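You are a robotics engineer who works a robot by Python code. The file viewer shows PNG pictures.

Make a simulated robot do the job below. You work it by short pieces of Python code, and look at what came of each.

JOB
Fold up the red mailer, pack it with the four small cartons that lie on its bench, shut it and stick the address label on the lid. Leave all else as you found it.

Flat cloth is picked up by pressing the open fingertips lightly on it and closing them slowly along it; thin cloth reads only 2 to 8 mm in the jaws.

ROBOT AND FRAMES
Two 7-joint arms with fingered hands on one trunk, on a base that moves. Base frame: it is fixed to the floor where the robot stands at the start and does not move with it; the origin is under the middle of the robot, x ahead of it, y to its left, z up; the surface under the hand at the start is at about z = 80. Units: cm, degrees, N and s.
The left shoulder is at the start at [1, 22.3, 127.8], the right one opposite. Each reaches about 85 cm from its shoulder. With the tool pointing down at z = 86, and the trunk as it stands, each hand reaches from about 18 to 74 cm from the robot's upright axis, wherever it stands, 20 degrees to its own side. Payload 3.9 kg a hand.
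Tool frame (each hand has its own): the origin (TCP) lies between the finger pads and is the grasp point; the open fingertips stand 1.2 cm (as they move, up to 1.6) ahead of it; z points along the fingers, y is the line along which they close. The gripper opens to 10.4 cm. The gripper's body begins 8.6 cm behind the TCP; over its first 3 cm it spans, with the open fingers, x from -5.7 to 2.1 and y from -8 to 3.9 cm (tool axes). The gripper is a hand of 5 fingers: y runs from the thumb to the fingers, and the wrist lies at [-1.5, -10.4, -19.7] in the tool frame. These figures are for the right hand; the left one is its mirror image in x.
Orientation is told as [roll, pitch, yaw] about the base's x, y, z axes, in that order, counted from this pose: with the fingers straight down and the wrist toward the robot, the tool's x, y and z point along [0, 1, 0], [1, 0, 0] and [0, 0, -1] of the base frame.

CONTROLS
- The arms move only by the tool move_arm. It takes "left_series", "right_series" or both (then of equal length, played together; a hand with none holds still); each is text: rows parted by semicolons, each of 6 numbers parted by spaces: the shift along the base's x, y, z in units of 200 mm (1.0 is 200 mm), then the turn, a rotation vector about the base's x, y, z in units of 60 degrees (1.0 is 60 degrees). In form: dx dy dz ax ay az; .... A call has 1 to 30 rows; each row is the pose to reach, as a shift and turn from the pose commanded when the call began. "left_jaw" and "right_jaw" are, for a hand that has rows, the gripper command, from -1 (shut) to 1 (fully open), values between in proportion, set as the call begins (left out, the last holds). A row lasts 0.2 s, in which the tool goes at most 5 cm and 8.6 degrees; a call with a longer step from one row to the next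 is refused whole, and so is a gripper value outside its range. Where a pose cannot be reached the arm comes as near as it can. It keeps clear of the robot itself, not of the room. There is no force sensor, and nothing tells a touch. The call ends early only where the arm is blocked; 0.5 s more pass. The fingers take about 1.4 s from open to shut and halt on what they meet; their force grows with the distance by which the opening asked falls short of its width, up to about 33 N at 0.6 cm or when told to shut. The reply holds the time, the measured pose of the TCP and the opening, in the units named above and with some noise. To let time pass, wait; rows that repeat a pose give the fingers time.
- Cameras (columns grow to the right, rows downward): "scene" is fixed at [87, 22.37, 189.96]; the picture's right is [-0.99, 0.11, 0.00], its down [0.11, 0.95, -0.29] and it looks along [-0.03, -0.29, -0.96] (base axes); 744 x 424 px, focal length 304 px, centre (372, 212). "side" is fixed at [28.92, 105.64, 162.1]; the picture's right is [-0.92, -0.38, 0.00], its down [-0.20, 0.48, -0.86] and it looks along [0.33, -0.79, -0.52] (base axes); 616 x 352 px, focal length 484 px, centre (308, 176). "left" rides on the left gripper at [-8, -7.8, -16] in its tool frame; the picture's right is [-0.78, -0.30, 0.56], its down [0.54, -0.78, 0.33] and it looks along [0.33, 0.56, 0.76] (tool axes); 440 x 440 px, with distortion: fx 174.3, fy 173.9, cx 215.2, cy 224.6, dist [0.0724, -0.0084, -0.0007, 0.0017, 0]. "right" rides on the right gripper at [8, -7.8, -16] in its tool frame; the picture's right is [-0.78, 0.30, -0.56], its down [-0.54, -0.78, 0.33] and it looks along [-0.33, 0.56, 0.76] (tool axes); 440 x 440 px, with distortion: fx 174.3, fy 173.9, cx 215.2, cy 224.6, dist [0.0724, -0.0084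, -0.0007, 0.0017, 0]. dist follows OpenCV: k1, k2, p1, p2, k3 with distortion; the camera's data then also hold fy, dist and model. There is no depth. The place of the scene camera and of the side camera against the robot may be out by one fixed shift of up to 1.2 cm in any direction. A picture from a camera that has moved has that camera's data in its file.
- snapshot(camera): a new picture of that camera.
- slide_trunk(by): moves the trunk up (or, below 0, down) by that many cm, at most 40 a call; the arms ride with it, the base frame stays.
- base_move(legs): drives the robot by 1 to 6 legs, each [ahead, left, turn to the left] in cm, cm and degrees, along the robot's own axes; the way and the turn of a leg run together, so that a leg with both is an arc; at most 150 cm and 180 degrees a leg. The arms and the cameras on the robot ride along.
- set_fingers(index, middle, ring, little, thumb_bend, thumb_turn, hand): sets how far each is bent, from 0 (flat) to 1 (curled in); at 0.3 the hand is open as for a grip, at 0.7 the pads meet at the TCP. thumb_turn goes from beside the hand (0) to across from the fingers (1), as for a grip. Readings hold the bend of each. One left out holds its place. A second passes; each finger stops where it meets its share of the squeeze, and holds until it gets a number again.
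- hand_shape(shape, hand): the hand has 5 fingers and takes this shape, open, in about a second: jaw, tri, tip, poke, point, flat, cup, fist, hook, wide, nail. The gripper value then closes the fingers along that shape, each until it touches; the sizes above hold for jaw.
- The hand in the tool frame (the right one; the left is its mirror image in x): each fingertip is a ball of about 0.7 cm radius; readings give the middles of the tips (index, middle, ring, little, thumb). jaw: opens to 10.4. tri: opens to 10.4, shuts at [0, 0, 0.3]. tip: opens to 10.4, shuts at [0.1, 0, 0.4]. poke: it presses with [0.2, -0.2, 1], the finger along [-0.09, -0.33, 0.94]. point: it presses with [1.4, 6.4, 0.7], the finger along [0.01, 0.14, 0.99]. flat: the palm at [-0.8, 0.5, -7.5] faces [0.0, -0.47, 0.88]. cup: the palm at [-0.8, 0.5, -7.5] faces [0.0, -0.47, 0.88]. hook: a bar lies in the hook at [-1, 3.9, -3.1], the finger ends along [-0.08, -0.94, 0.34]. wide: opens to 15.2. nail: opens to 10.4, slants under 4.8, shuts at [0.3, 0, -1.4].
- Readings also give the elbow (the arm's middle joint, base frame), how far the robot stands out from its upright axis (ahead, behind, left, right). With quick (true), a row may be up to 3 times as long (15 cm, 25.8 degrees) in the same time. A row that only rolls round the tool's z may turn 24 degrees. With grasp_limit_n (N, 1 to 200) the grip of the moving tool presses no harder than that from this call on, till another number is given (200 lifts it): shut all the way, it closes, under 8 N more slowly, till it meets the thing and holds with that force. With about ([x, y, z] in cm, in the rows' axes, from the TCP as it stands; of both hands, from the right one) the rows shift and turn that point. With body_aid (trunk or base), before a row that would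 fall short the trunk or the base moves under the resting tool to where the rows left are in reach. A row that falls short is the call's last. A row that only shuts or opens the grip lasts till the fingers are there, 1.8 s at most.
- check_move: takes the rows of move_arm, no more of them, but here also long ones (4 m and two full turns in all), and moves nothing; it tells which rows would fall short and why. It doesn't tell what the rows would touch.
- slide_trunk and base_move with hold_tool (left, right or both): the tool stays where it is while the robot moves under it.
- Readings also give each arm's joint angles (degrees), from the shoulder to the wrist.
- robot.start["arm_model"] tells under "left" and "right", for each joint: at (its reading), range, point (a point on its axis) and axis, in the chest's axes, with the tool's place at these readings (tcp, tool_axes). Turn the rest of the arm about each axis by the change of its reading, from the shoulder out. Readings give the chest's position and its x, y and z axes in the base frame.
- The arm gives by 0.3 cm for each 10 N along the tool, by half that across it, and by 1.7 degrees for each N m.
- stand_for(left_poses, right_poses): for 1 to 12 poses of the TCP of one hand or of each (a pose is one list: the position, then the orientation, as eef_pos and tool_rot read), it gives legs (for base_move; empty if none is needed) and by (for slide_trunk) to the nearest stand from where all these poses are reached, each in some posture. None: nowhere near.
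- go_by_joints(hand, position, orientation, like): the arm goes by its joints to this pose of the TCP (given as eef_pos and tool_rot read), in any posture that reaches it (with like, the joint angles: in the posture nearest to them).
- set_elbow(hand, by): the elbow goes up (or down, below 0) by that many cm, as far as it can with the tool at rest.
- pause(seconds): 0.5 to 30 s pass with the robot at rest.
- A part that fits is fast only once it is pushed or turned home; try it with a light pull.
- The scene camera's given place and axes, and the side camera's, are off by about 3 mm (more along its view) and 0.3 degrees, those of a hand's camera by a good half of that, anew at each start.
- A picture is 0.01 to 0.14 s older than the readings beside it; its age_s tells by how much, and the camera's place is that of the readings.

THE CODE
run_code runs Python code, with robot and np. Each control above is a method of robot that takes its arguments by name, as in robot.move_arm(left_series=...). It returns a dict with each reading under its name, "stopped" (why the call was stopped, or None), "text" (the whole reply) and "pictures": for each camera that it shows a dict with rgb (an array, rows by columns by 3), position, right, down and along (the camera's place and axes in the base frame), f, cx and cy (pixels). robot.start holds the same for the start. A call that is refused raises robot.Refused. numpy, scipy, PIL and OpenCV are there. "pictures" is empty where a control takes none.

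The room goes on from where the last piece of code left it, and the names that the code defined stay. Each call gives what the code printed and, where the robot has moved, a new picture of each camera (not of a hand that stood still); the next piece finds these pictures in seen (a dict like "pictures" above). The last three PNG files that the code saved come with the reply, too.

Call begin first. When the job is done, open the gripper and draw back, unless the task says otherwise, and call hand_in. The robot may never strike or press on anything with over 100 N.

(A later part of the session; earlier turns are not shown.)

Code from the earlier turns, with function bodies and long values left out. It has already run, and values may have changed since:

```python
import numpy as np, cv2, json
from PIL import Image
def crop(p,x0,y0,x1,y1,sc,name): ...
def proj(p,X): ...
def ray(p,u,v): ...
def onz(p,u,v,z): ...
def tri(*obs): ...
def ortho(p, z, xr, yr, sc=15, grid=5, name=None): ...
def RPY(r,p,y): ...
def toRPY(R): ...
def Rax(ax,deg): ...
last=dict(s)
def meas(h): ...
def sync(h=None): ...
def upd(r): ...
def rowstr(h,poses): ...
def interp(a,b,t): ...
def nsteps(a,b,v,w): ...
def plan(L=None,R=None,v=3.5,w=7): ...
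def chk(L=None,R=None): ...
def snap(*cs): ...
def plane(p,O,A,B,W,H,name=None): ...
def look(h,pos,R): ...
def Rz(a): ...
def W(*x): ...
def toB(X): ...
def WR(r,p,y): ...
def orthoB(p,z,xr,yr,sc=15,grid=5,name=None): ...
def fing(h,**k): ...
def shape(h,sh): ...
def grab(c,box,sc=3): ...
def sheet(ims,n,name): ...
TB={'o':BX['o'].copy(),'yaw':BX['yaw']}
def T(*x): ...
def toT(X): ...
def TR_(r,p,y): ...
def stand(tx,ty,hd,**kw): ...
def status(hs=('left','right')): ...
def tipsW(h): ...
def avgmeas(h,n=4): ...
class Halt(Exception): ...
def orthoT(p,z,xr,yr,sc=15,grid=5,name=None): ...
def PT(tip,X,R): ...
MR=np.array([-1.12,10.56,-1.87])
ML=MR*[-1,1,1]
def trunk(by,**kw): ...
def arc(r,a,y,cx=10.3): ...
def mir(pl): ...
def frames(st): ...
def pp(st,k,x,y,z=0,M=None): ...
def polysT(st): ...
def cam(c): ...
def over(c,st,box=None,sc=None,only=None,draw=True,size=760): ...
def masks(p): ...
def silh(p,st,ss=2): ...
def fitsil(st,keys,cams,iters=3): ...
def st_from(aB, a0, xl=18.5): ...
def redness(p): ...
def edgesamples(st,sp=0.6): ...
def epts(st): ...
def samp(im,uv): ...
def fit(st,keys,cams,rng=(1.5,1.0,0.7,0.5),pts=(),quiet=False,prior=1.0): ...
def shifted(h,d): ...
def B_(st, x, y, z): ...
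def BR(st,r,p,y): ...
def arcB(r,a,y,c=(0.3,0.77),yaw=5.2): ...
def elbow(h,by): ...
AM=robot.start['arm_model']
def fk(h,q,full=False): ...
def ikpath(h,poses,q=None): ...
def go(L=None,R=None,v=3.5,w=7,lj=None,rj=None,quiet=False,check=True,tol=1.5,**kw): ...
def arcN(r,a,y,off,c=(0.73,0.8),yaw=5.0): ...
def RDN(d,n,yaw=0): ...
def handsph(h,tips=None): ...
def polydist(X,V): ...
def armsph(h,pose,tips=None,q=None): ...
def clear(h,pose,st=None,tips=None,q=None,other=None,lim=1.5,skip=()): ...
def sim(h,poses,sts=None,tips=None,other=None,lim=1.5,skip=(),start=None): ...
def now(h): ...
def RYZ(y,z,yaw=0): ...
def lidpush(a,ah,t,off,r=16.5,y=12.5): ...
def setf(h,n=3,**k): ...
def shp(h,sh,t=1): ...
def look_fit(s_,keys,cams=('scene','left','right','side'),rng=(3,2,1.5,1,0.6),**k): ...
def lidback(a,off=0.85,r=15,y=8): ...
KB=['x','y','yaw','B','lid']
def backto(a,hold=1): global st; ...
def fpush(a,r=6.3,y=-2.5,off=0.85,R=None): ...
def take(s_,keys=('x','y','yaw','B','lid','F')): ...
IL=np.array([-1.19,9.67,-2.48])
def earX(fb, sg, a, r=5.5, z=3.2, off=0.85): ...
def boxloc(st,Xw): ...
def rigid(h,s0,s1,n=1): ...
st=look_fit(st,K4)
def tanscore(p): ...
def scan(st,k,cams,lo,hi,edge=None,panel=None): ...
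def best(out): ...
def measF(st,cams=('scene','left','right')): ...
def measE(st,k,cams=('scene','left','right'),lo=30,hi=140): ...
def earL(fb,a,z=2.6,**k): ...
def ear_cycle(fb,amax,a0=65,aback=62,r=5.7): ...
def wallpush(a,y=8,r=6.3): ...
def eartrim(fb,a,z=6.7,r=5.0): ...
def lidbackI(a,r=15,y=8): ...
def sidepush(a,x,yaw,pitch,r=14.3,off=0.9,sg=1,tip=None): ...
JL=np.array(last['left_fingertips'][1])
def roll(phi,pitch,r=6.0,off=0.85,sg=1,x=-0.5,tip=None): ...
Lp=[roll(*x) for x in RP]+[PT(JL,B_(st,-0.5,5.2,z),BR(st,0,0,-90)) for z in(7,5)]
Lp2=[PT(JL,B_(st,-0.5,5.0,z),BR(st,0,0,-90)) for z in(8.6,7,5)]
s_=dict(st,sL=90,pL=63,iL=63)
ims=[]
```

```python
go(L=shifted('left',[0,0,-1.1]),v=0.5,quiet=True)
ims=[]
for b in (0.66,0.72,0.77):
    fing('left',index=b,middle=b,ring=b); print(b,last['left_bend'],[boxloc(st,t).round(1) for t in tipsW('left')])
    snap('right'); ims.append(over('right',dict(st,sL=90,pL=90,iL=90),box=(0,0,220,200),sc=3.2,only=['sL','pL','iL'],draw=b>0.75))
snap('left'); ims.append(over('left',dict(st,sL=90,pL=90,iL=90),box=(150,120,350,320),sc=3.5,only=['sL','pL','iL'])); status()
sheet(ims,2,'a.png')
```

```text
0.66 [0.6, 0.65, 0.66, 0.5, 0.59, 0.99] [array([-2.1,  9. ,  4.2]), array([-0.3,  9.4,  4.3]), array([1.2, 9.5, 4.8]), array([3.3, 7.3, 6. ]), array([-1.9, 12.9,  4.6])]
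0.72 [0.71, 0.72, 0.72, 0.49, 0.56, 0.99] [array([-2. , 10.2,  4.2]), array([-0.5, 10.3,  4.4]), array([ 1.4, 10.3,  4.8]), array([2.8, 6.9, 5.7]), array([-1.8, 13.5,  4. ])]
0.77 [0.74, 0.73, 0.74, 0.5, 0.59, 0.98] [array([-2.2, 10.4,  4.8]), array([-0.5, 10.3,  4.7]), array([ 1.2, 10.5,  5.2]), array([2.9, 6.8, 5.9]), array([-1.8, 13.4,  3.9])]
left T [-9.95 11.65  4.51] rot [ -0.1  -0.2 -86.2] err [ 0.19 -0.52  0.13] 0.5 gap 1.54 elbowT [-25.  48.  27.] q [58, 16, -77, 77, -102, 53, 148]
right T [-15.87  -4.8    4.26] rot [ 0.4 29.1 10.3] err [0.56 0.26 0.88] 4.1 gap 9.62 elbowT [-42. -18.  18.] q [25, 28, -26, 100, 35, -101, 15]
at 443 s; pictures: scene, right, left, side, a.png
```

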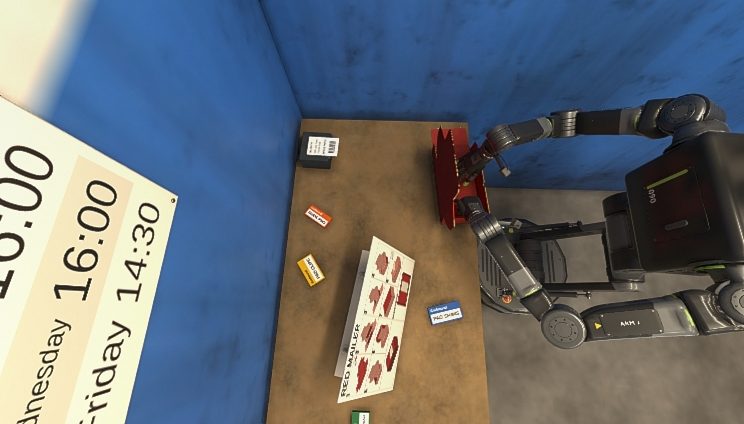

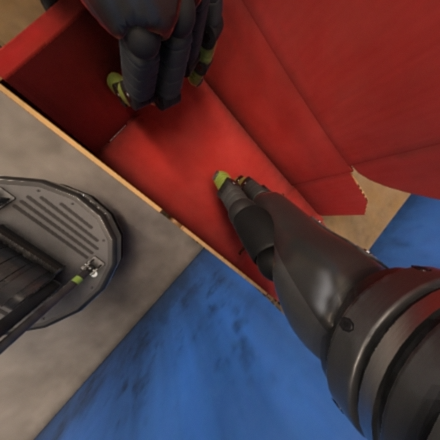

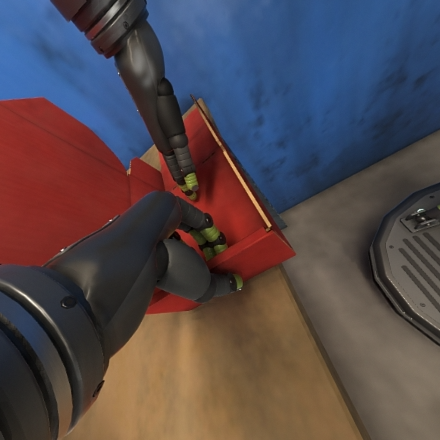

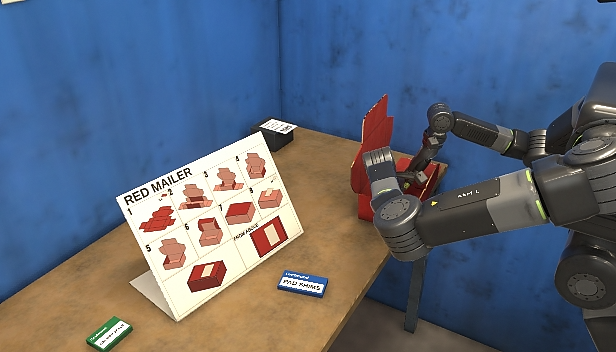

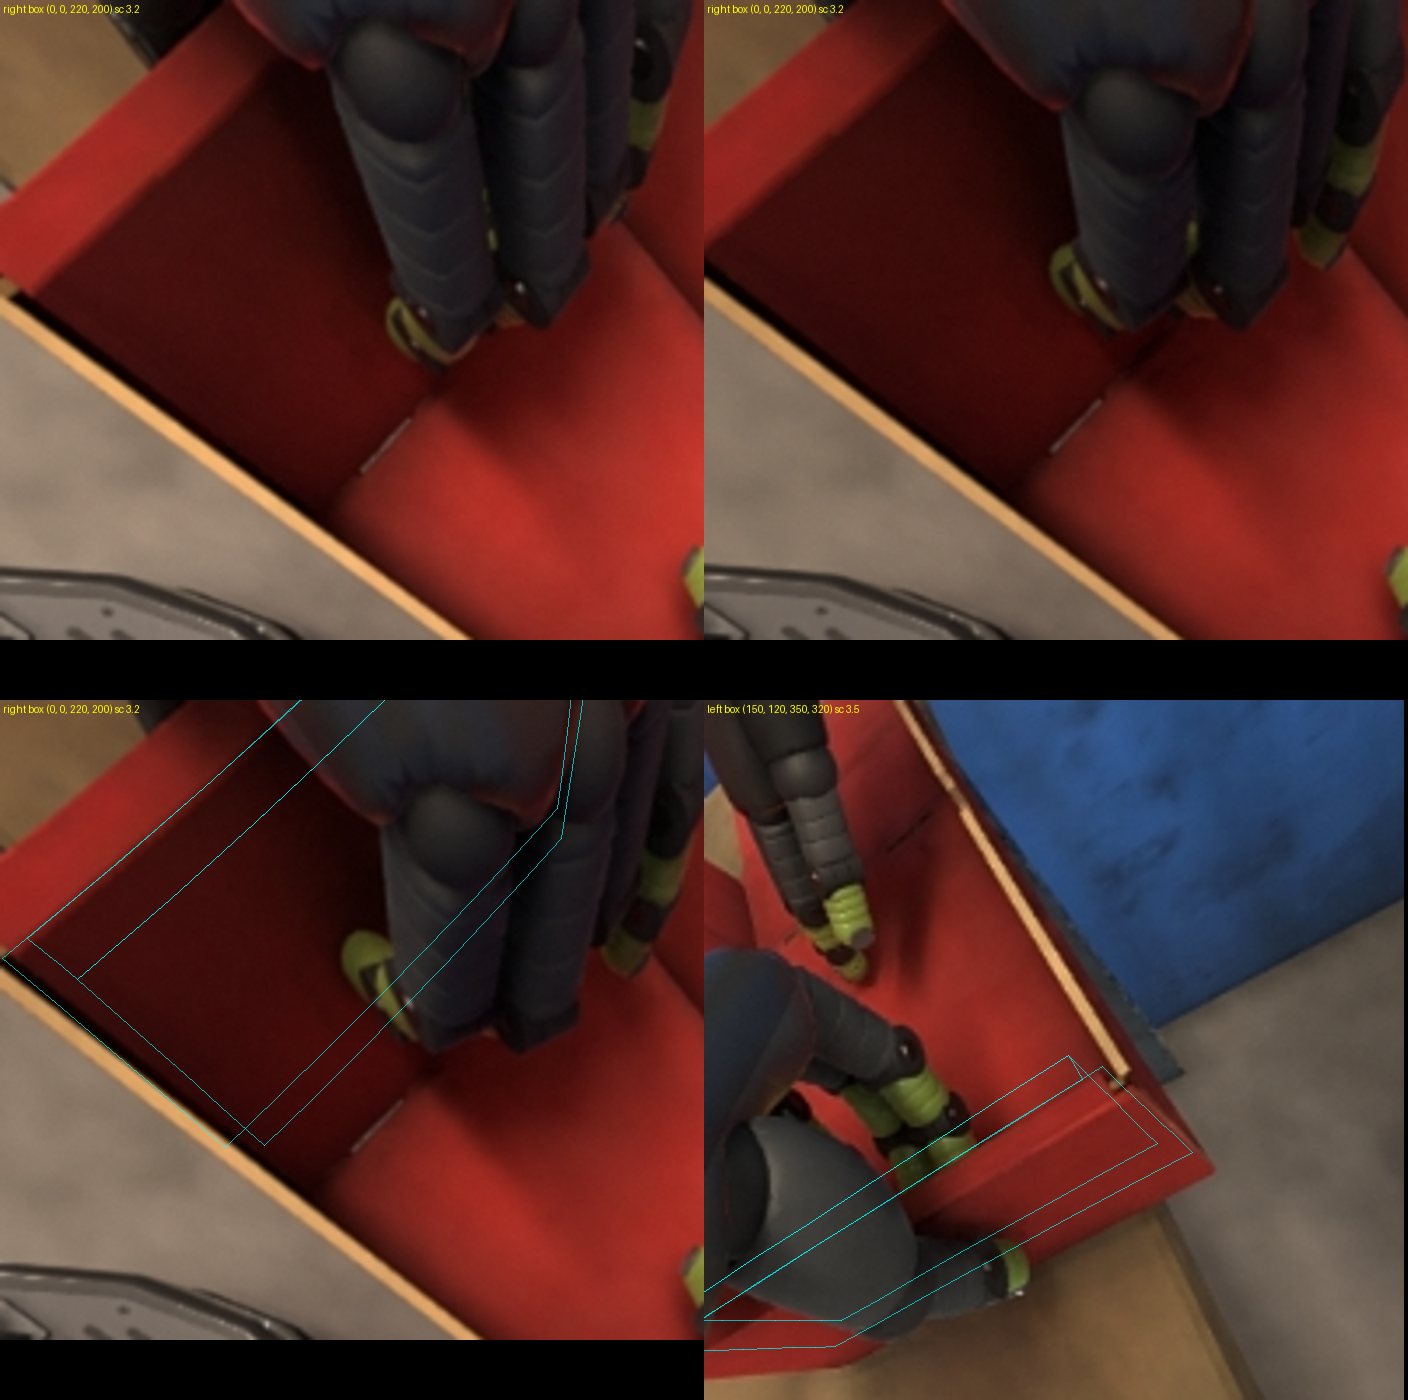

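```python
snap('left','right','side','scene')
s1=fit(dict(st,sL=90,pL=80,iL=88,y=2),['x','y','yaw','B','lid','sL'],['scene','left','right','side'],rng=(1.5,1,0.6))
measF(s1)
p=cam('right')
for u,v,z in[(101.6,156.3,0.45),(110,141.3,0.35),(126,125.6,0.35),(1,79.7,8.4),(82.8,7.8,8.4)]: print(boxloc(s1,onz(p,u,v,80+z)))
print([boxloc(s1,t).round(1) for t in tipsW('left')])
im=over('right',s1,box=(0,0,240,220),sc=4,only=['base','F','sL'])
a=np.array(im).astype(float); a=255*(a/255)**0.6
sheet([Image.fromarray(a.astype(np.uint8)),over('left',s1,box=(130,130,330,330),sc=4,only=['base','F','sL'])],2,'a.png')
```

```text
fit n [97, 178, 171, 169] rms 1.12 x=-7.8(0.0) y=2.2(0.0) yaw=4.2(0.1) B=89.0(0.5) lid=-0.9(0.8) sL=90.2(0.3)
F [('scene', 86.5, 28.5), ('left', 86.0, 71.5), ('right', 86.5, 58.9)]
[-7.35  8.39  0.45]
[-5.62  8.8   0.35]
[-3.29  8.76  0.35]
[-7.9  10.99  8.4 ]
[-1.97 11.05  8.4 ]
[array([-2.3,  9.6,  4.8]), array([-0.7,  9.5,  4.7]), array([1.1, 9.7, 5.2]), array([2.7, 6. , 5.9]), array([-2. , 12.5,  3.9])]
at 443 s; pictures: a.png
```

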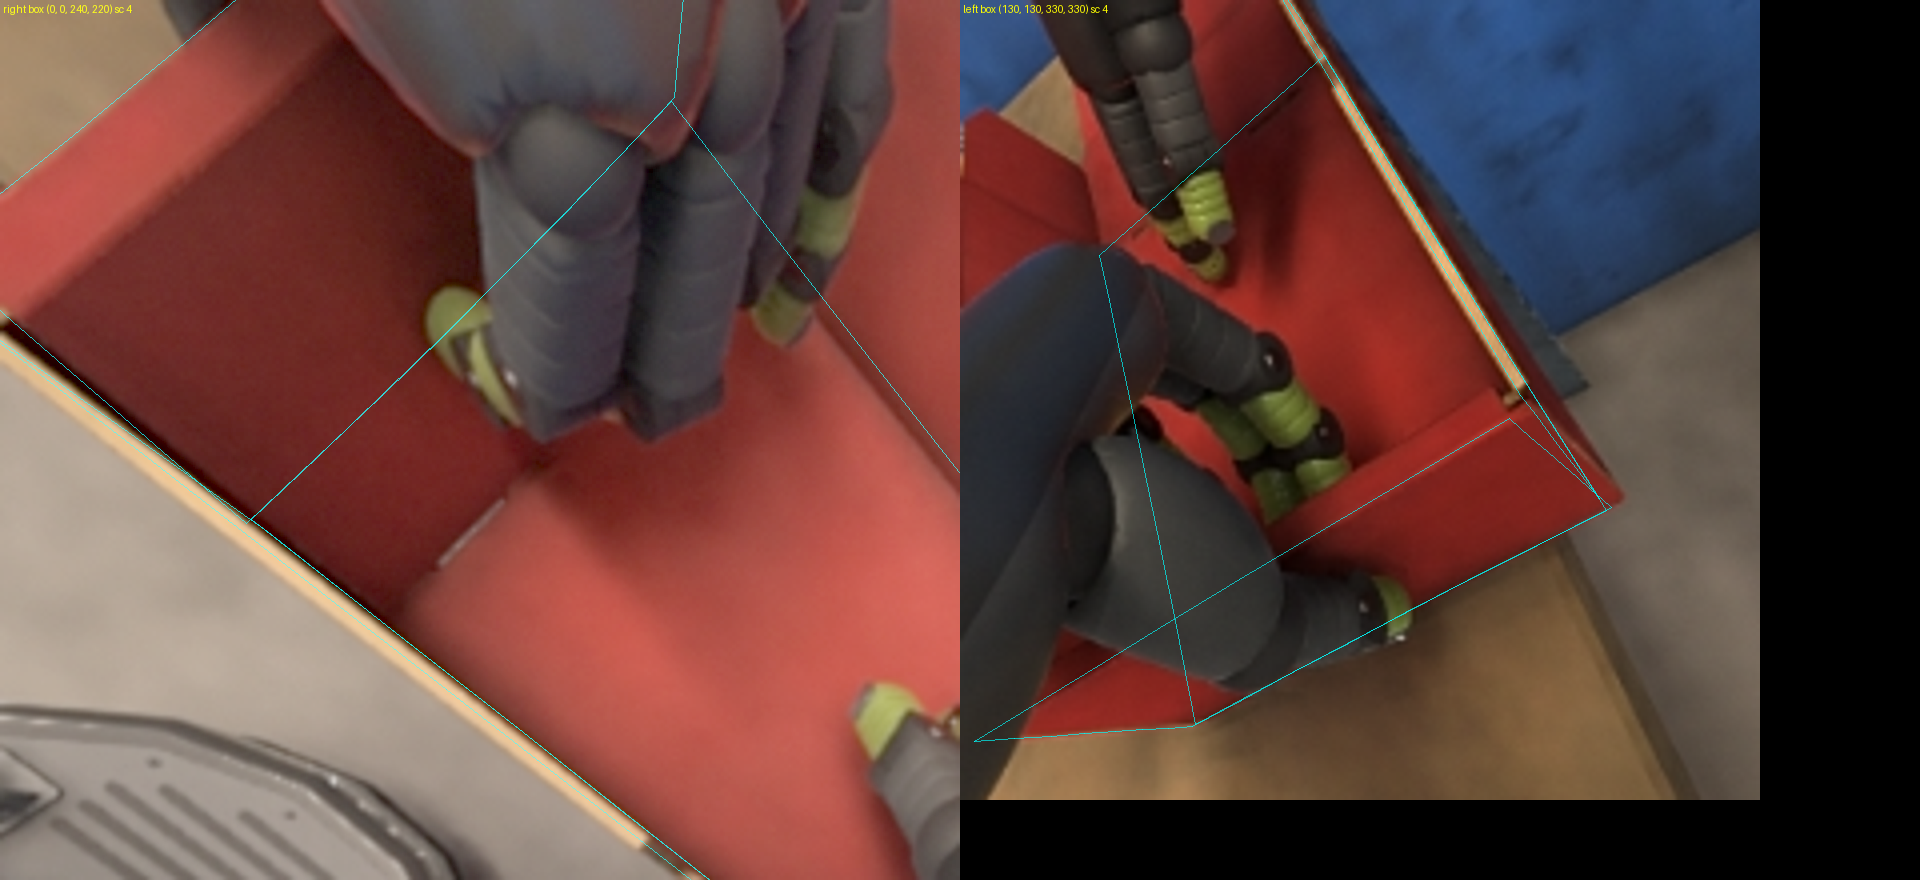

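```python
st.update(x=-7.8,y=2.15,yaw=4.2,B=88,F=87,lid=0,sL=90,pL=80,iL=84)
fing('left',index=0.62,middle=0.62,ring=0.62,little=0.45); print(last['left_bend'],[boxloc(st,t).round(1) for t in tipsW('left')])
pg=(B_(st,-1.5,10.6,2.6),BR(st,0,0,-90))
sim('left',[pg],st)
go(L=pg,v=0.5); print(last['left_bend'],[boxloc(st,t).round(1) for t in tipsW('left')])
def shot():
    snap('right'); im=over('right',dict(st,pL=90,iL=90),box=(0,0,240,220),sc=3,only=['base','iL']); a=np.array(im).astype(float); return Image.fromarray((255*(a/255)**0.6).astype(np.uint8))
ims=[shot()]
fing('left',index=0.76,middle=0.76,ring=0.76,thumb_bend=0.72); print(last['left_bend'],[boxloc(st,t).round(1) for t in tipsW('left')])
ims.append(shot()); status()
sheet(ims,2,'a.png')
```

```text
[0.62, 0.67, 0.64, 0.46, 0.6, 0.98] [array([-2.7,  8.3,  4. ]), array([-1. ,  9. ,  4.1]), array([1.1, 8.5, 4.3]), array([2.6, 6.3, 5.4]), array([-2.1, 13.2,  3.7])]
0 q [57, 16, -78, 75, -102, 51, 147] e0.00 el [-26.  48.  27.] table:thT 1.2 | base:idxT 1.3,midT 1.3 | eFL:th1 0.7,th2 0.9,thT 1.1 | eBL:palm 1.5 | sL:th1 0.3,th2 0.6,thT 0.7 | pL:th1 0.4,palm 0.7,th2 1.2 | iL:midT -0.7,ringT -0.1,idxT -0.1
left T [-9.95 12.44  2.66] rot [ -0.2  -0.3 -85.7] err [ 0.12 -0.17  0.06] 0.4 gap 3.19 elbowT [-25.  48.  26.] q [57, 16, -77, 75, -102, 51, 146]
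[0.63, 0.64, 0.64, 0.46, 0.6, 0.98] [array([-2.4,  8.9,  2.3]), array([-0.9,  8.8,  2.3]), array([1.3, 8.7, 2.7]), array([2.8, 6.5, 3.8]), array([-1.9, 13.4,  2.1])]
[0.72, 0.72, 0.72, 0.46, 0.69, 1.0] [array([-2. , 10. ,  2.4]), array([-0.6, 10.1,  2.6]), array([ 1.4, 10.2,  2.9]), array([2.9, 6.7, 3.5]), array([-1.8, 12.1,  1.9])]
left T [-10.08  12.62   2.46] rot [ -0.3   0.4 -86.6] err [-0.    0.01 -0.14] 0.9 gap 0.5 elbowT [-25.  48.  26.] q [57, 16, -78, 75, -102, 52, 146]
right T [-16.    -4.79   4.2 ] rot [ 0.  29.2  9.5] err [0.43 0.27 0.82] 3.9 gap 9.62 elbowT [-42. -18.  18.] q [25, 28, -25, 100, 35, -101, 15]
at 446 s; pictures: scene, left, side, a.png
```

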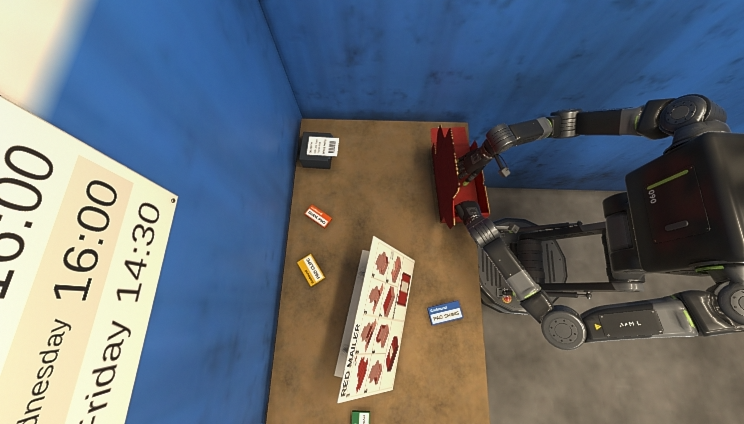

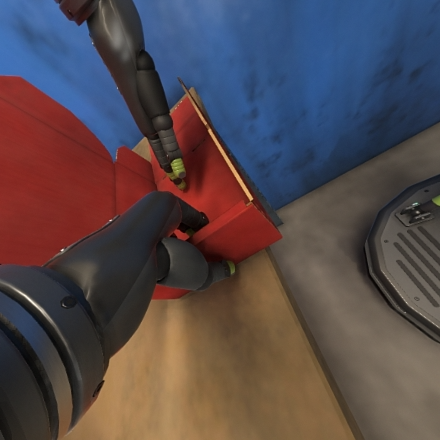

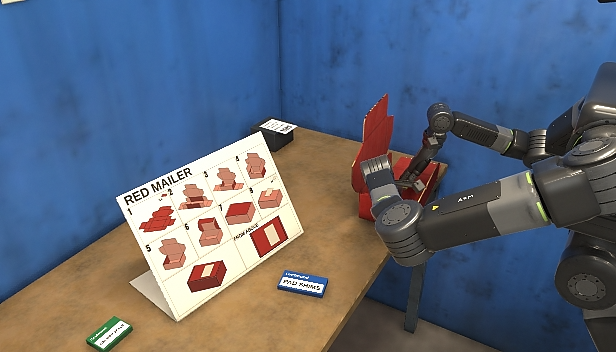

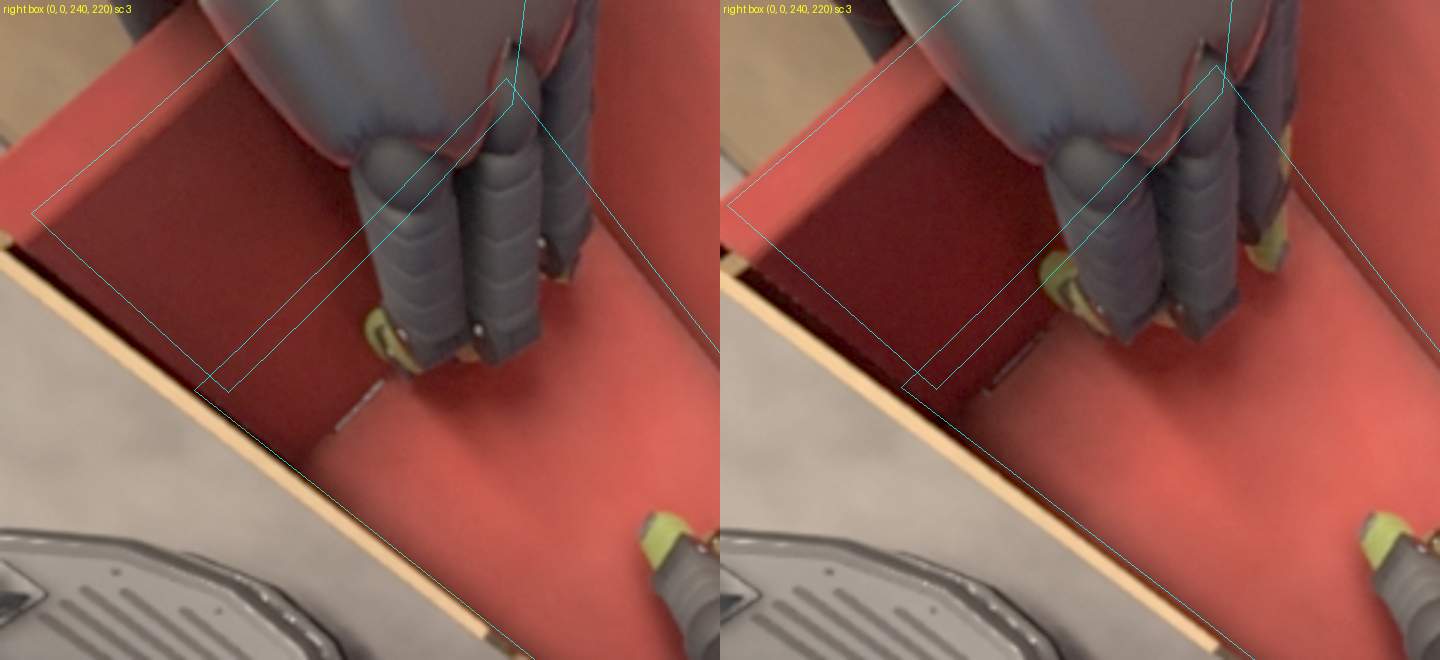

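```python
fing('left',index=0.76,middle=0.76,ring=0.76,thumb_bend=0.72); print(last['left_bend'],last['left_finger_gap'])
fing('left',index=0.62,middle=0.62,ring=0.62,thumb_bend=0.62); print(last['left_bend'],[boxloc(st,t).round(1) for t in tipsW('left')])
ims=[shot()]
fing('left',index=0.5,middle=0.5,ring=0.5,thumb_bend=0.5); print(last['left_bend'],[boxloc(st,t).round(1) for t in tipsW('left')])
s1=look_fit(dict(st,pL=90,iL=90),['x','y','yaw','B','lid'],rng=(1.5,1,0.6)); take(s1,KB); measF(st)
ims.append(shot())
sheet(ims,2,'a.png')
```

```text
[0.73, 0.74, 0.74, 0.46, 0.67, 1.0] 0.45
[0.62, 0.62, 0.62, 0.45, 0.6, 0.99] [array([-2. ,  8.8,  2.1]), array([-0.2,  8.7,  2.2]), array([1.4, 8.7, 2.5]), array([2.8, 6.5, 3.7]), array([-1.8, 12.5,  2.1])]
[0.51, 0.5, 0.5, 0.45, 0.51, 0.98] [array([-1.9,  7.2,  2.2]), array([-0.2,  7.2,  2.1]), array([1.5, 7.2, 2.5]), array([2.8, 6.4, 3.7]), array([-1.7, 13.9,  2.2])]
fit n [97, 154, 102, 186] rms 0.93 x=-7.6(0.0) y=1.6(0.0) yaw=4.3(0.1) B=88.9(0.4) lid=-0.1(0.7)
F [('scene', 85.5, 25.2), ('left', 84.5, 68.5), ('right', 85.0, 57.3)]
at 450 s; pictures: scene, left, side, a.png
```

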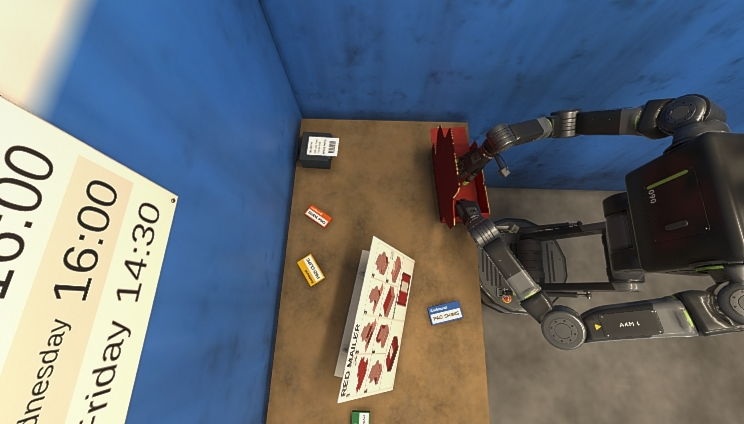

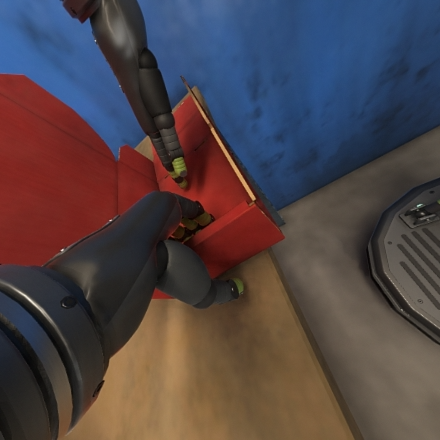

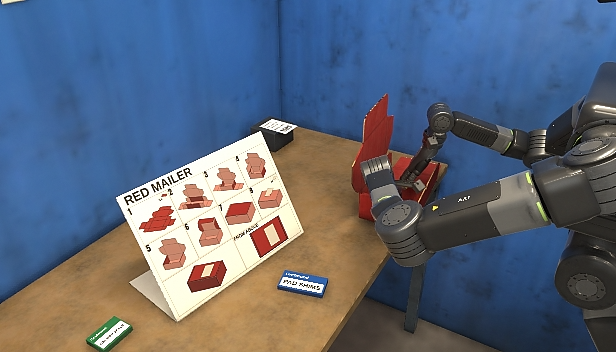

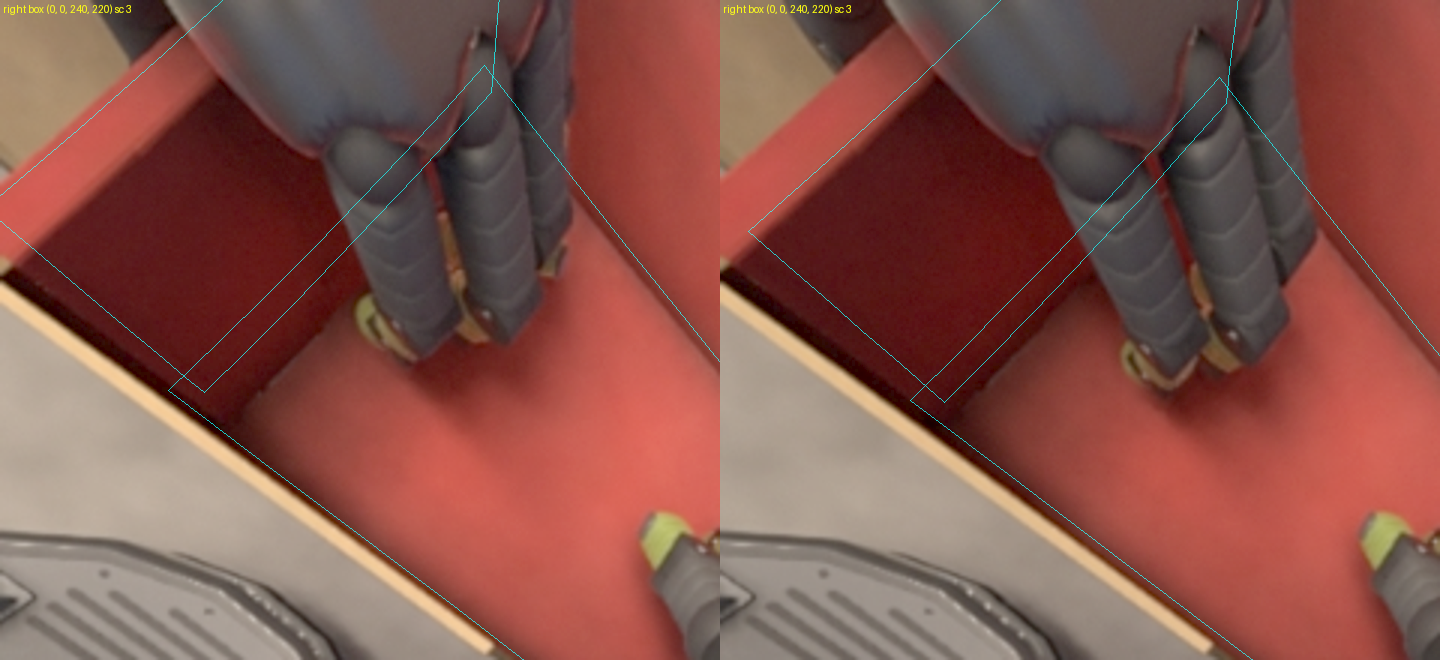

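```python
st.update(sL=90,pL=90,iL=90)
go(L=(B_(st,-1.5,10.9,11),BR(st,0,0,-90)),v=1.2,quiet=True)
shp('left','flat')
go(L=PT(ML,B_(st,-1,16,13),BR(st,0,25,-70)),quiet=True)
s1=look_fit(st,['x','y','yaw','B','lid','sL'],rng=(1.5,1,0.6)); take(s1,KB); measF(st)
def gam(im,g=0.6): return Image.fromarray((255*(np.array(im)/255.)**g).astype(np.uint8))
sheet([gam(over('right',st,box=(0,0,240,220),sc=3.5,draw=False)),gam(over('left',st,only=['base','F','sL','pL','iL'],size=800)),over('side',st,draw=False),over('scene',st,draw=False)],2,'a.png')
```

```text
left flat [0.0, 0.0, 0.0, 0.03, 0.7, 0.0] [[-1.22, 9.6, -2.47], [1.15, 10.61, -1.91], [3.33, 9.83, -2.4], [5.47, 7.34, -3.31], [-3.97, 5.69, -4.73]]
fit n [132, 119, 89, 132] rms 1.16 x=-7.4(0.0) y=1.7(0.0) yaw=3.6(0.1) B=91.4(0.4) lid=-2.8(0.6) sL=91.1(0.3)
F [('scene', 83.5, 22.5), ('left', 83.0, 56.1), ('right', 84.0, 38.7)]
at 455 s; pictures: scene, left, side, a.png
```

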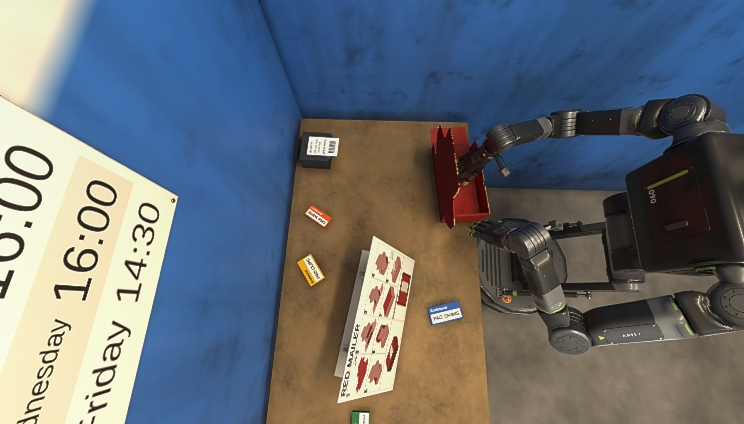

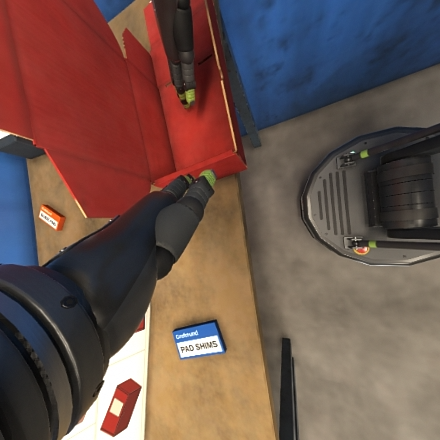

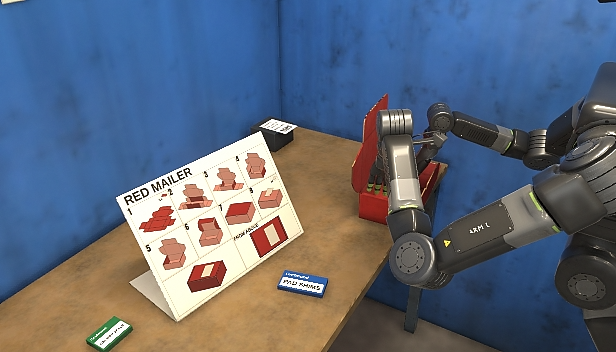

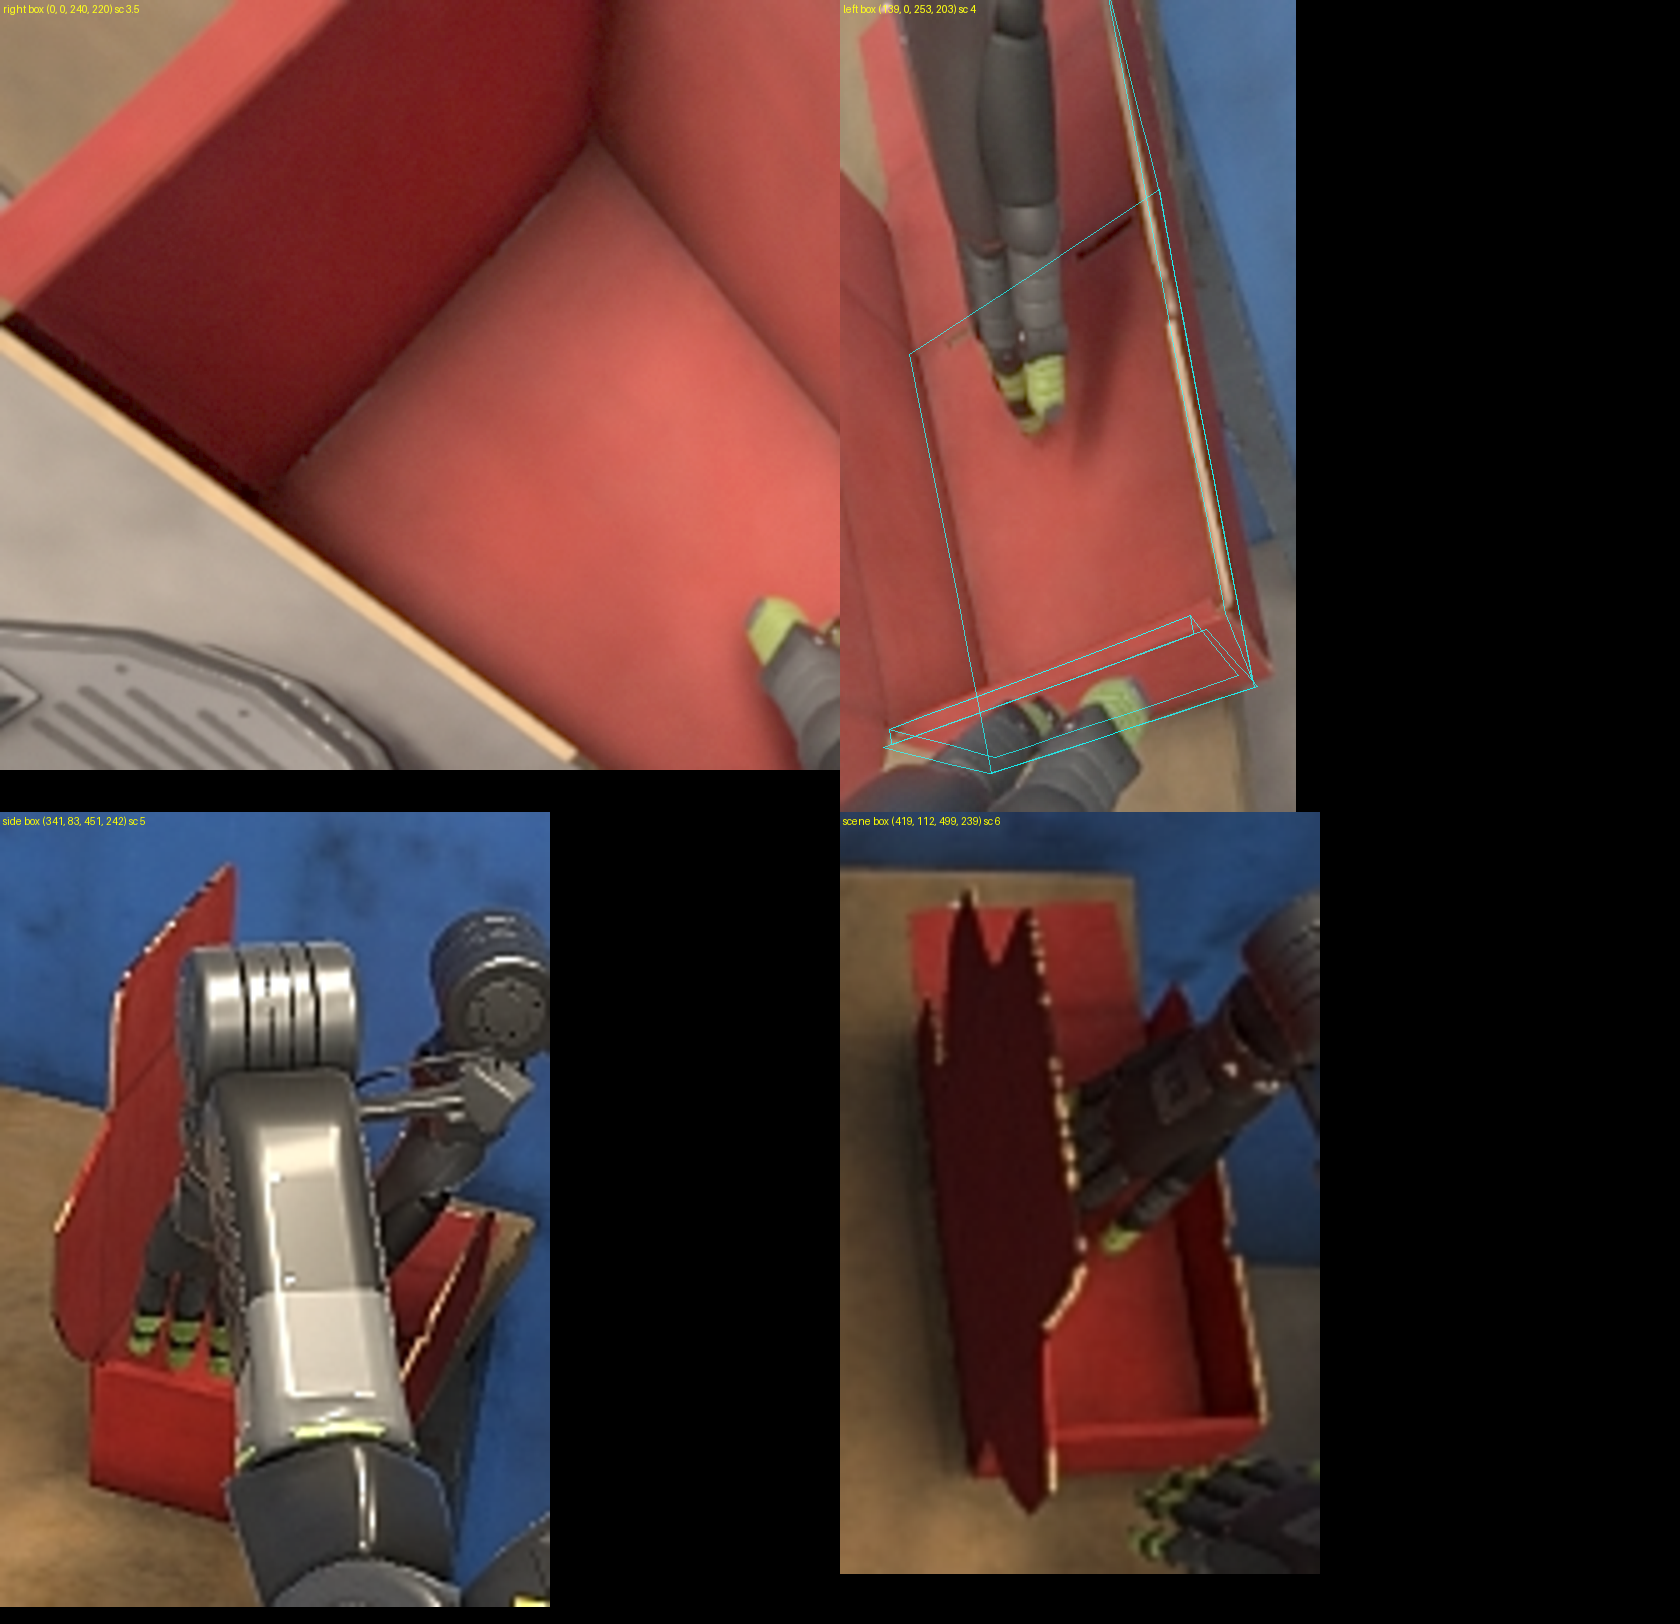

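```python
st.update(x=-7.8,y=1.6,yaw=4.0,B=89,lid=0,F=87,sL=90,pL=90,iL=90,eFL=90,eBL=90)
IR=IL*[-1,1,1]; JR=JL*[-1,1,1]
def earH(st,fb,sg,a,z=2.6,r=5.7):
    X=earX(fb,sg,a,z=z,r=r); X[0]+=fb*z*np.tan(np.radians(90-st['F' if fb<0 else 'B']))
    return PT(IL if sg>0 else IR,B_(st,*X),BR(st,0,7,-sg*(85 if fb<0 else 92)))
import contextlib
@contextlib.contextmanager
def virt(tx,ty,hd,z=44):
    sv={k:last[k] for k in('chest position','chest axes')}; Q=Rz(hd+TB['yaw'])
    last['chest position']=T(tx,ty,z)+Q@np.array([-3.1,0,0]); last['chest axes']=Q.T
    try: yield
    finally: last.update(sv)
def swivel(h,pose,q0,lim=None):
    # postures along the null space: returns list of (q, elbowT)
    out=[]; lo,hi=np.array(AM[h]['range']).T
    q,pts,e=ikpath(h,[pose]*6,q0)[-1]
    if e>0.02: return []
    for sg in(1,-1):
        qq=q.copy(); prev=None
        for i in range(40):
            P_,R_,pts,axs=fk(h,qq,True); J=np.array([np.r_[np.cross(a,P_-c)/20,a] for a,c in zip(axs,pts)]).T; n=np.linalg.svd(J)[2][-1]
            if prev is None: n=n*sg
            elif n@prev<0: n=-n
            prev=n; qq,pts,e=ikpath(h,[pose],qq+6*n)[-1]
            if e>0.01 or (qq<lo+2).any() or (qq>hi-2).any(): break
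            out.append((qq.copy(),pts[3],pts[5]))
    return out
cand=dict(st,x=-3.5,y=17,yaw=-45)
def rollP(st,phi,pitch,sg):
    f=np.radians(phi); r=6; off=.85; y=11.95-0.7*np.sin(f/2)-r*np.sin(f)+off*np.cos(f); z=8.25+0.7*np.cos(f/2)+r*np.cos(f)+off*np.sin(f)
    return PT(JL if sg>0 else JR,B_(st,-0.5,sg*y,z),BR(st,0,pitch,-sg*90))
for stnd in[(-58,22,-5),(-60,25,-10)]:
  with virt(*stnd):
    print(stnd)
    for nm,pose in[('earF0',earH(cand,-1,-1,-15)),('earF1',earH(cand,-1,-1,130)),('earB0',earH(cand,1,-1,-15)),('earB1',earH(cand,1,-1,130)),('lift',PT(MR,B_(cand,-1,-26.5,-1.5),BR(cand,0,-30,80))),('roll0',rollP(cand,15,-32,-1)),('roll1',rollP(cand,100,0,-1)),('sq',(B_(cand,-1.5,-11,2.6),BR(cand,0,0,90)))]:
        o=swivel('right',pose,[10,20,-15,110,10,-50,10])
        if not o: print(nm,'no'); continue
        lowest=min(o,key=lambda x:x[1][2]); print(nm,'wrist',o[0][2].round(0),'elbow y range %.0f..%.0f'%(min(x[1][1] for x in o),max(x[1][1] for x in o)),'lowest',lowest[1].round(0),lowest[0].round().astype(int))
    o=swivel('left',PT(ML,B_(cand,1.2,5,-0.8),BR(cand,0,33,-3)),[60,10,-80,70,60,-90,40]); print('pin',len(o),o[0] if o else None)
```

```text
(-58, 22, -5)
earF0 wrist [-35.  -1.  22.] elbow y range -28..10 lowest [-63.   1.  11.] [-10  -1  -1 125  19 -92 -40]
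earF1 wrist [-24.  -1.  22.] elbow y range -24..9 lowest [-52.  -1.  12.] [  9   0  -5 105  20 -90 -36]
earB0 wrist [-19. -17.  22.] elbow y range -28..8 lowest [-46.  -6.  15.] [ 22   7  15  86  29 -96 -63]
earB1 wrist [-18.  -6.  22.] elbow y range -24..9 lowest [-47.  -2.  14.] [ 19   1   3  91  24 -92 -51]
lift wrist [-45. -17.   3.] elbow y range -29..5 lowest [-64.   5.  12.] [ -13  -10   42   94 -110   79   81]
roll0 wrist [-29.  -8.  23.] elbow y range -29..9 lowest [-56.  -2.  11.] [  3   1   9 114  57 -75 -52]
roll1 wrist [-19.   2.  29.] elbow y range -22..10 lowest [-45.   0.  14.] [ 21  -2  -7 101  24 -93 -34]
sq wrist [-19.   2.  22.] elbow y range -21..10 lowest [-48.   0.  13.] [ 17  -2  -8  94  24 -83 -39]
pin 40 (array([ 66.85,  12.86, -81.68,  56.69,  69.39, -76.17,   0.98]), array([-25.01,  46.96,  31.46]), array([-4.11, 25.81, 25.61]))
(-60, 25, -10)
earF0 wrist [-35.  -1.  22.] elbow y range -25..12 lowest [-62.   4.  11.] [ -2  -1   0 117  21 -95 -44]
earF1 wrist [-24.  -1.  22.] elbow y range -21..11 lowest [-52.   2.  13.] [ 16  -1  -5  96  21 -89 -41]
earB0 wrist [-19. -17.  22.] elbow y range -23..8 lowest [-46.  -4.  17.] [ 31   7  13  72  27 -93 -68]
earB1 wrist [-18.  -6.  22.] elbow y range -20..10 lowest [-47.  -0.  16.] [ 27   1   1  80  26 -89 -54]
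lift wrist [-45. -17.   3.] elbow y range -26..3 lowest [-67.   3.  11.] [  -9   -1   32   87 -107   74   84]
roll0 wrist [-29.  -8.  23.] elbow y range -26..10 lowest [-55.   1.  12.] [ 11   0   9 105  58 -79 -57]
roll1 wrist [-19.   2.  29.] elbow y range -19..10 lowest [-46.   3.  16.] [ 27  -5  -6  92  25 -92 -40]
sq wrist [-19.   2.  22.] elbow y range -17..10 lowest [-48.   3.  15.] [ 23  -5  -7  84  25 -82 -45]
pin 41 (array([ 63.75,  12.14, -72.38,  52.24,  62.81, -79.14,  -0.25]), array([-25.54,  46.76,  30.12]), array([-4.11, 25.81, 25.61]))
at 455 s; pictures: none, as the robot has not moved
```

```python
go(R=[shifted('right',[0,0,4]),PT(MR,B_(st,-2,-6,12),BR(st,0,20,0)),PT(MR,T(-21,-16,14),TR_(0,-10,-5))],v=2.5,quiet=True)
go(L=(B_(st,-8,6,16),BR(st,0,0,-25)),quiet=True)
shp('left','jaw',0.5)
pg=(B_(st,-7.8,1,5.2),BR(st,0,0,0))
go(L=(B_(st,-7.8,1,12),BR(st,0,0,0)),lj=-0.1)
s1=look_fit(st,KB,rng=(1.5,1,0.6)); measF(s1)
sim('left',[pg],st,other=now('right'))
sheet([over('left',s1,size=700),over('right',s1,size=700)],2,'a.png')
```

```text
12 rows; right hand would fall short: row 10, 11, 12 (row 10: joint 4 at its end (1 is at the shoulder); short by 0.7 cm and 1.0 degrees; the last pose is in reach with the trunk moved by -35.0 cm; with body_aid the robot looks for a place from which the rows are in reach)
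right fingertips at the last pose, as now bent (base frame): [[34.8, -29.3, 94.4], [35.3, -31.7, 94.2], [33.9, -33.7, 94.5], [31.3, -35.3, 95.4], [31.2, -25.5, 96.0]]
Traceback (most recent call last):
  File "code82", line 2, in <module>
    go(R=[shifted('right',[0,0,4]),PT(MR,B_(st,-2,-6,12),BR(st,0,20,0)),PT(MR,T(-21,-16,14),TR_(0,-10,-5))],v=2.5,quiet=True)
    ~~^^^^^^^^^^^^^^^^^^^^^^^^^^^^^^^^^^^^^^^^^^^^^^^^^^^^^^^^^^^^^^^^^^^^^^^^^^^^^^^^^^^^^^^^^^^^^^^^^^^^^^^^^^^^^^^^^^^^^^^
  File "code28", line 20, in go
    print(N,'rows;',r['text']); raise Halt('not in reach')
                                ^^^^^^^^^^^^^^^^^^^^^^^^^^
Halt: not in reach
at 455 s; pictures: scene, side
```

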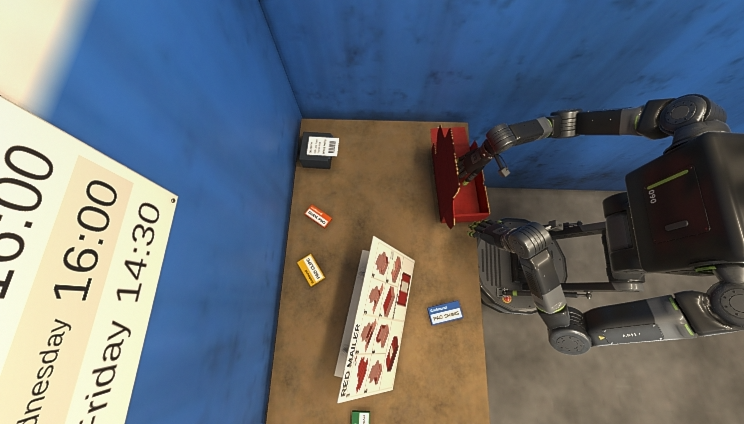

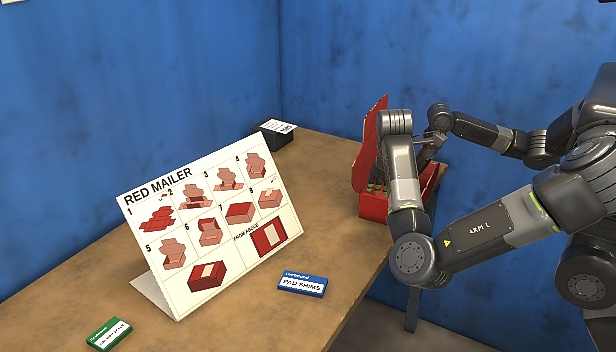

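```python
go(R=[shifted('right',[0,0,4]),PT(MR,B_(st,-2,-6,12),BR(st,0,20,0)),PT(MR,T(-12,-12,13),TR_(0,-10,-3)),PT(MR,T(-21,-15,12),TR_(0,-26,-5))],v=2.5,quiet=True)
go(L=(B_(st,-8,6,16),BR(st,0,0,-25)),quiet=True)
shp('left','jaw',0.5)
pg=(B_(st,-7.8,1,5.2),BR(st,0,0,0))
go(L=(B_(st,-7.8,1,12),BR(st,0,0,0)),lj=-0.1)
s1=look_fit(st,KB,rng=(1.5,1,0.6)); measF(s1)
sim('left',[pg],st,other=now('right'))
sheet([over('left',s1,size=700),over('right',s1,size=700)],2,'a.png')
```

```text
elbow in -23.0 -> -19.9
elbow in -24.2 -> -21.1
elbow in -22.6 -> -18.1
8 rows; left hand would fall short: row 2, 4, 5, 6, 7, 8 (row 2: joint 6, 7 at its end (1 is at the shoulder); short by 1.3 cm and 3.0 degrees; another posture of the arm reaches the last pose; with body_aid the robot looks for a place from which the rows are in reach)
left fingertips at the last pose, as now bent (base frame): [[51.1, -15.3, 98.4], [53.1, -13.7, 97.8], [53.5, -11.4, 98.3], [52.4, -8.3, 99.2], [46.3, -15.9, 100.6]]
Traceback (most recent call last):
  File "code83", line 3, in <module>
    go(L=(B_(st,-8,6,16),BR(st,0,0,-25)),quiet=True)
    ~~^^^^^^^^^^^^^^^^^^^^^^^^^^^^^^^^^^^^^^^^^^^^^^
  File "code28", line 20, in go
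    print(N,'rows;',r['text']); raise Halt('not in reach')
                                ^^^^^^^^^^^^^^^^^^^^^^^^^^
Halt: not in reach
at 465 s; pictures: scene, right, side
```

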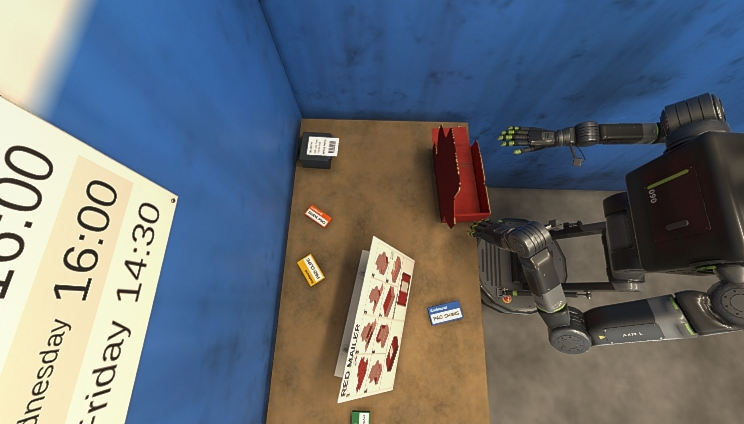

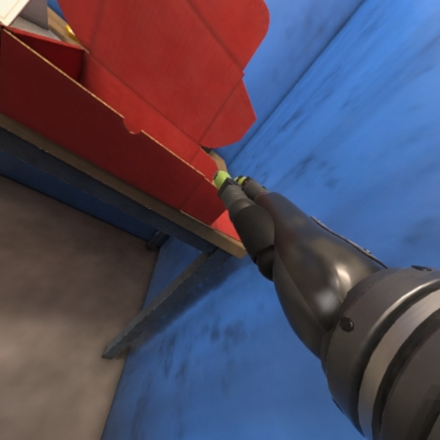

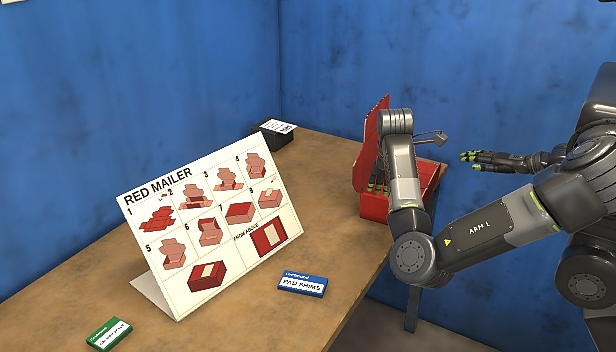

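```python
status()
Lp=[PT(ML,T(-10,24,13),TR_(0,-22,-75)),PT(ML,T(-12,26,12),TR_(0,-28,-35)),PT(ML,T(-8,22,15),TR_(0,-12,-25)),(B_(st,-8,6,15),BR(st,0,0,-15))]
sim('left',Lp,st); r=chk(L=Lp)
```

```text
left T [-15.09  26.46  15.68] rot [ -0.2  25.1 -65.8] err [-0.04 -0.04 -0.09] 0.2 gap 9.6 elbowT [-29.  49.  22.] q [44, 16, -40, 105, -131, 112, 172]
right T [-29.79 -13.23   5.75] rot [  0.1 -26.1  -5.2] err [-0.25 -0.1   0.06] 0.2 gap 9.62 elbowT [-78. -12.  23.] q [-49, 19, 15, 134, 13, -24, 12]
0 q [11, 31, -13, 101, -98, 69, 121] e0.00 el [-45.  58.  17.] 
1 q [-22, 11, -6, 126, -144, 42, 150] e0.00 el [-63.  49.  14.] 
2 q [-5, -2, -18, 133, -164, 79, 172] e0.38 el [-54.  41.  11.] 
3 q [8, -21, -42, 121, -164, 94, 172] e1.29 el [-48.  29.  14.] 
left hand would fall short: row 3, 4 (row 3: the arm would meet the robot's body; short by 3.6 cm and 10.0 degrees; another posture of the arm reaches the last pose; with body_aid the robot looks for a place from which the rows are in reach)
left fingertips at the last pose, as now bent (base frame): [[52.0, -13.8, 97.4], [53.7, -12.0, 96.8], [53.6, -9.6, 97.3], [52.1, -6.8, 98.2], [47.4, -15.3, 99.6]]
at 465 s; pictures: scene, side
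```

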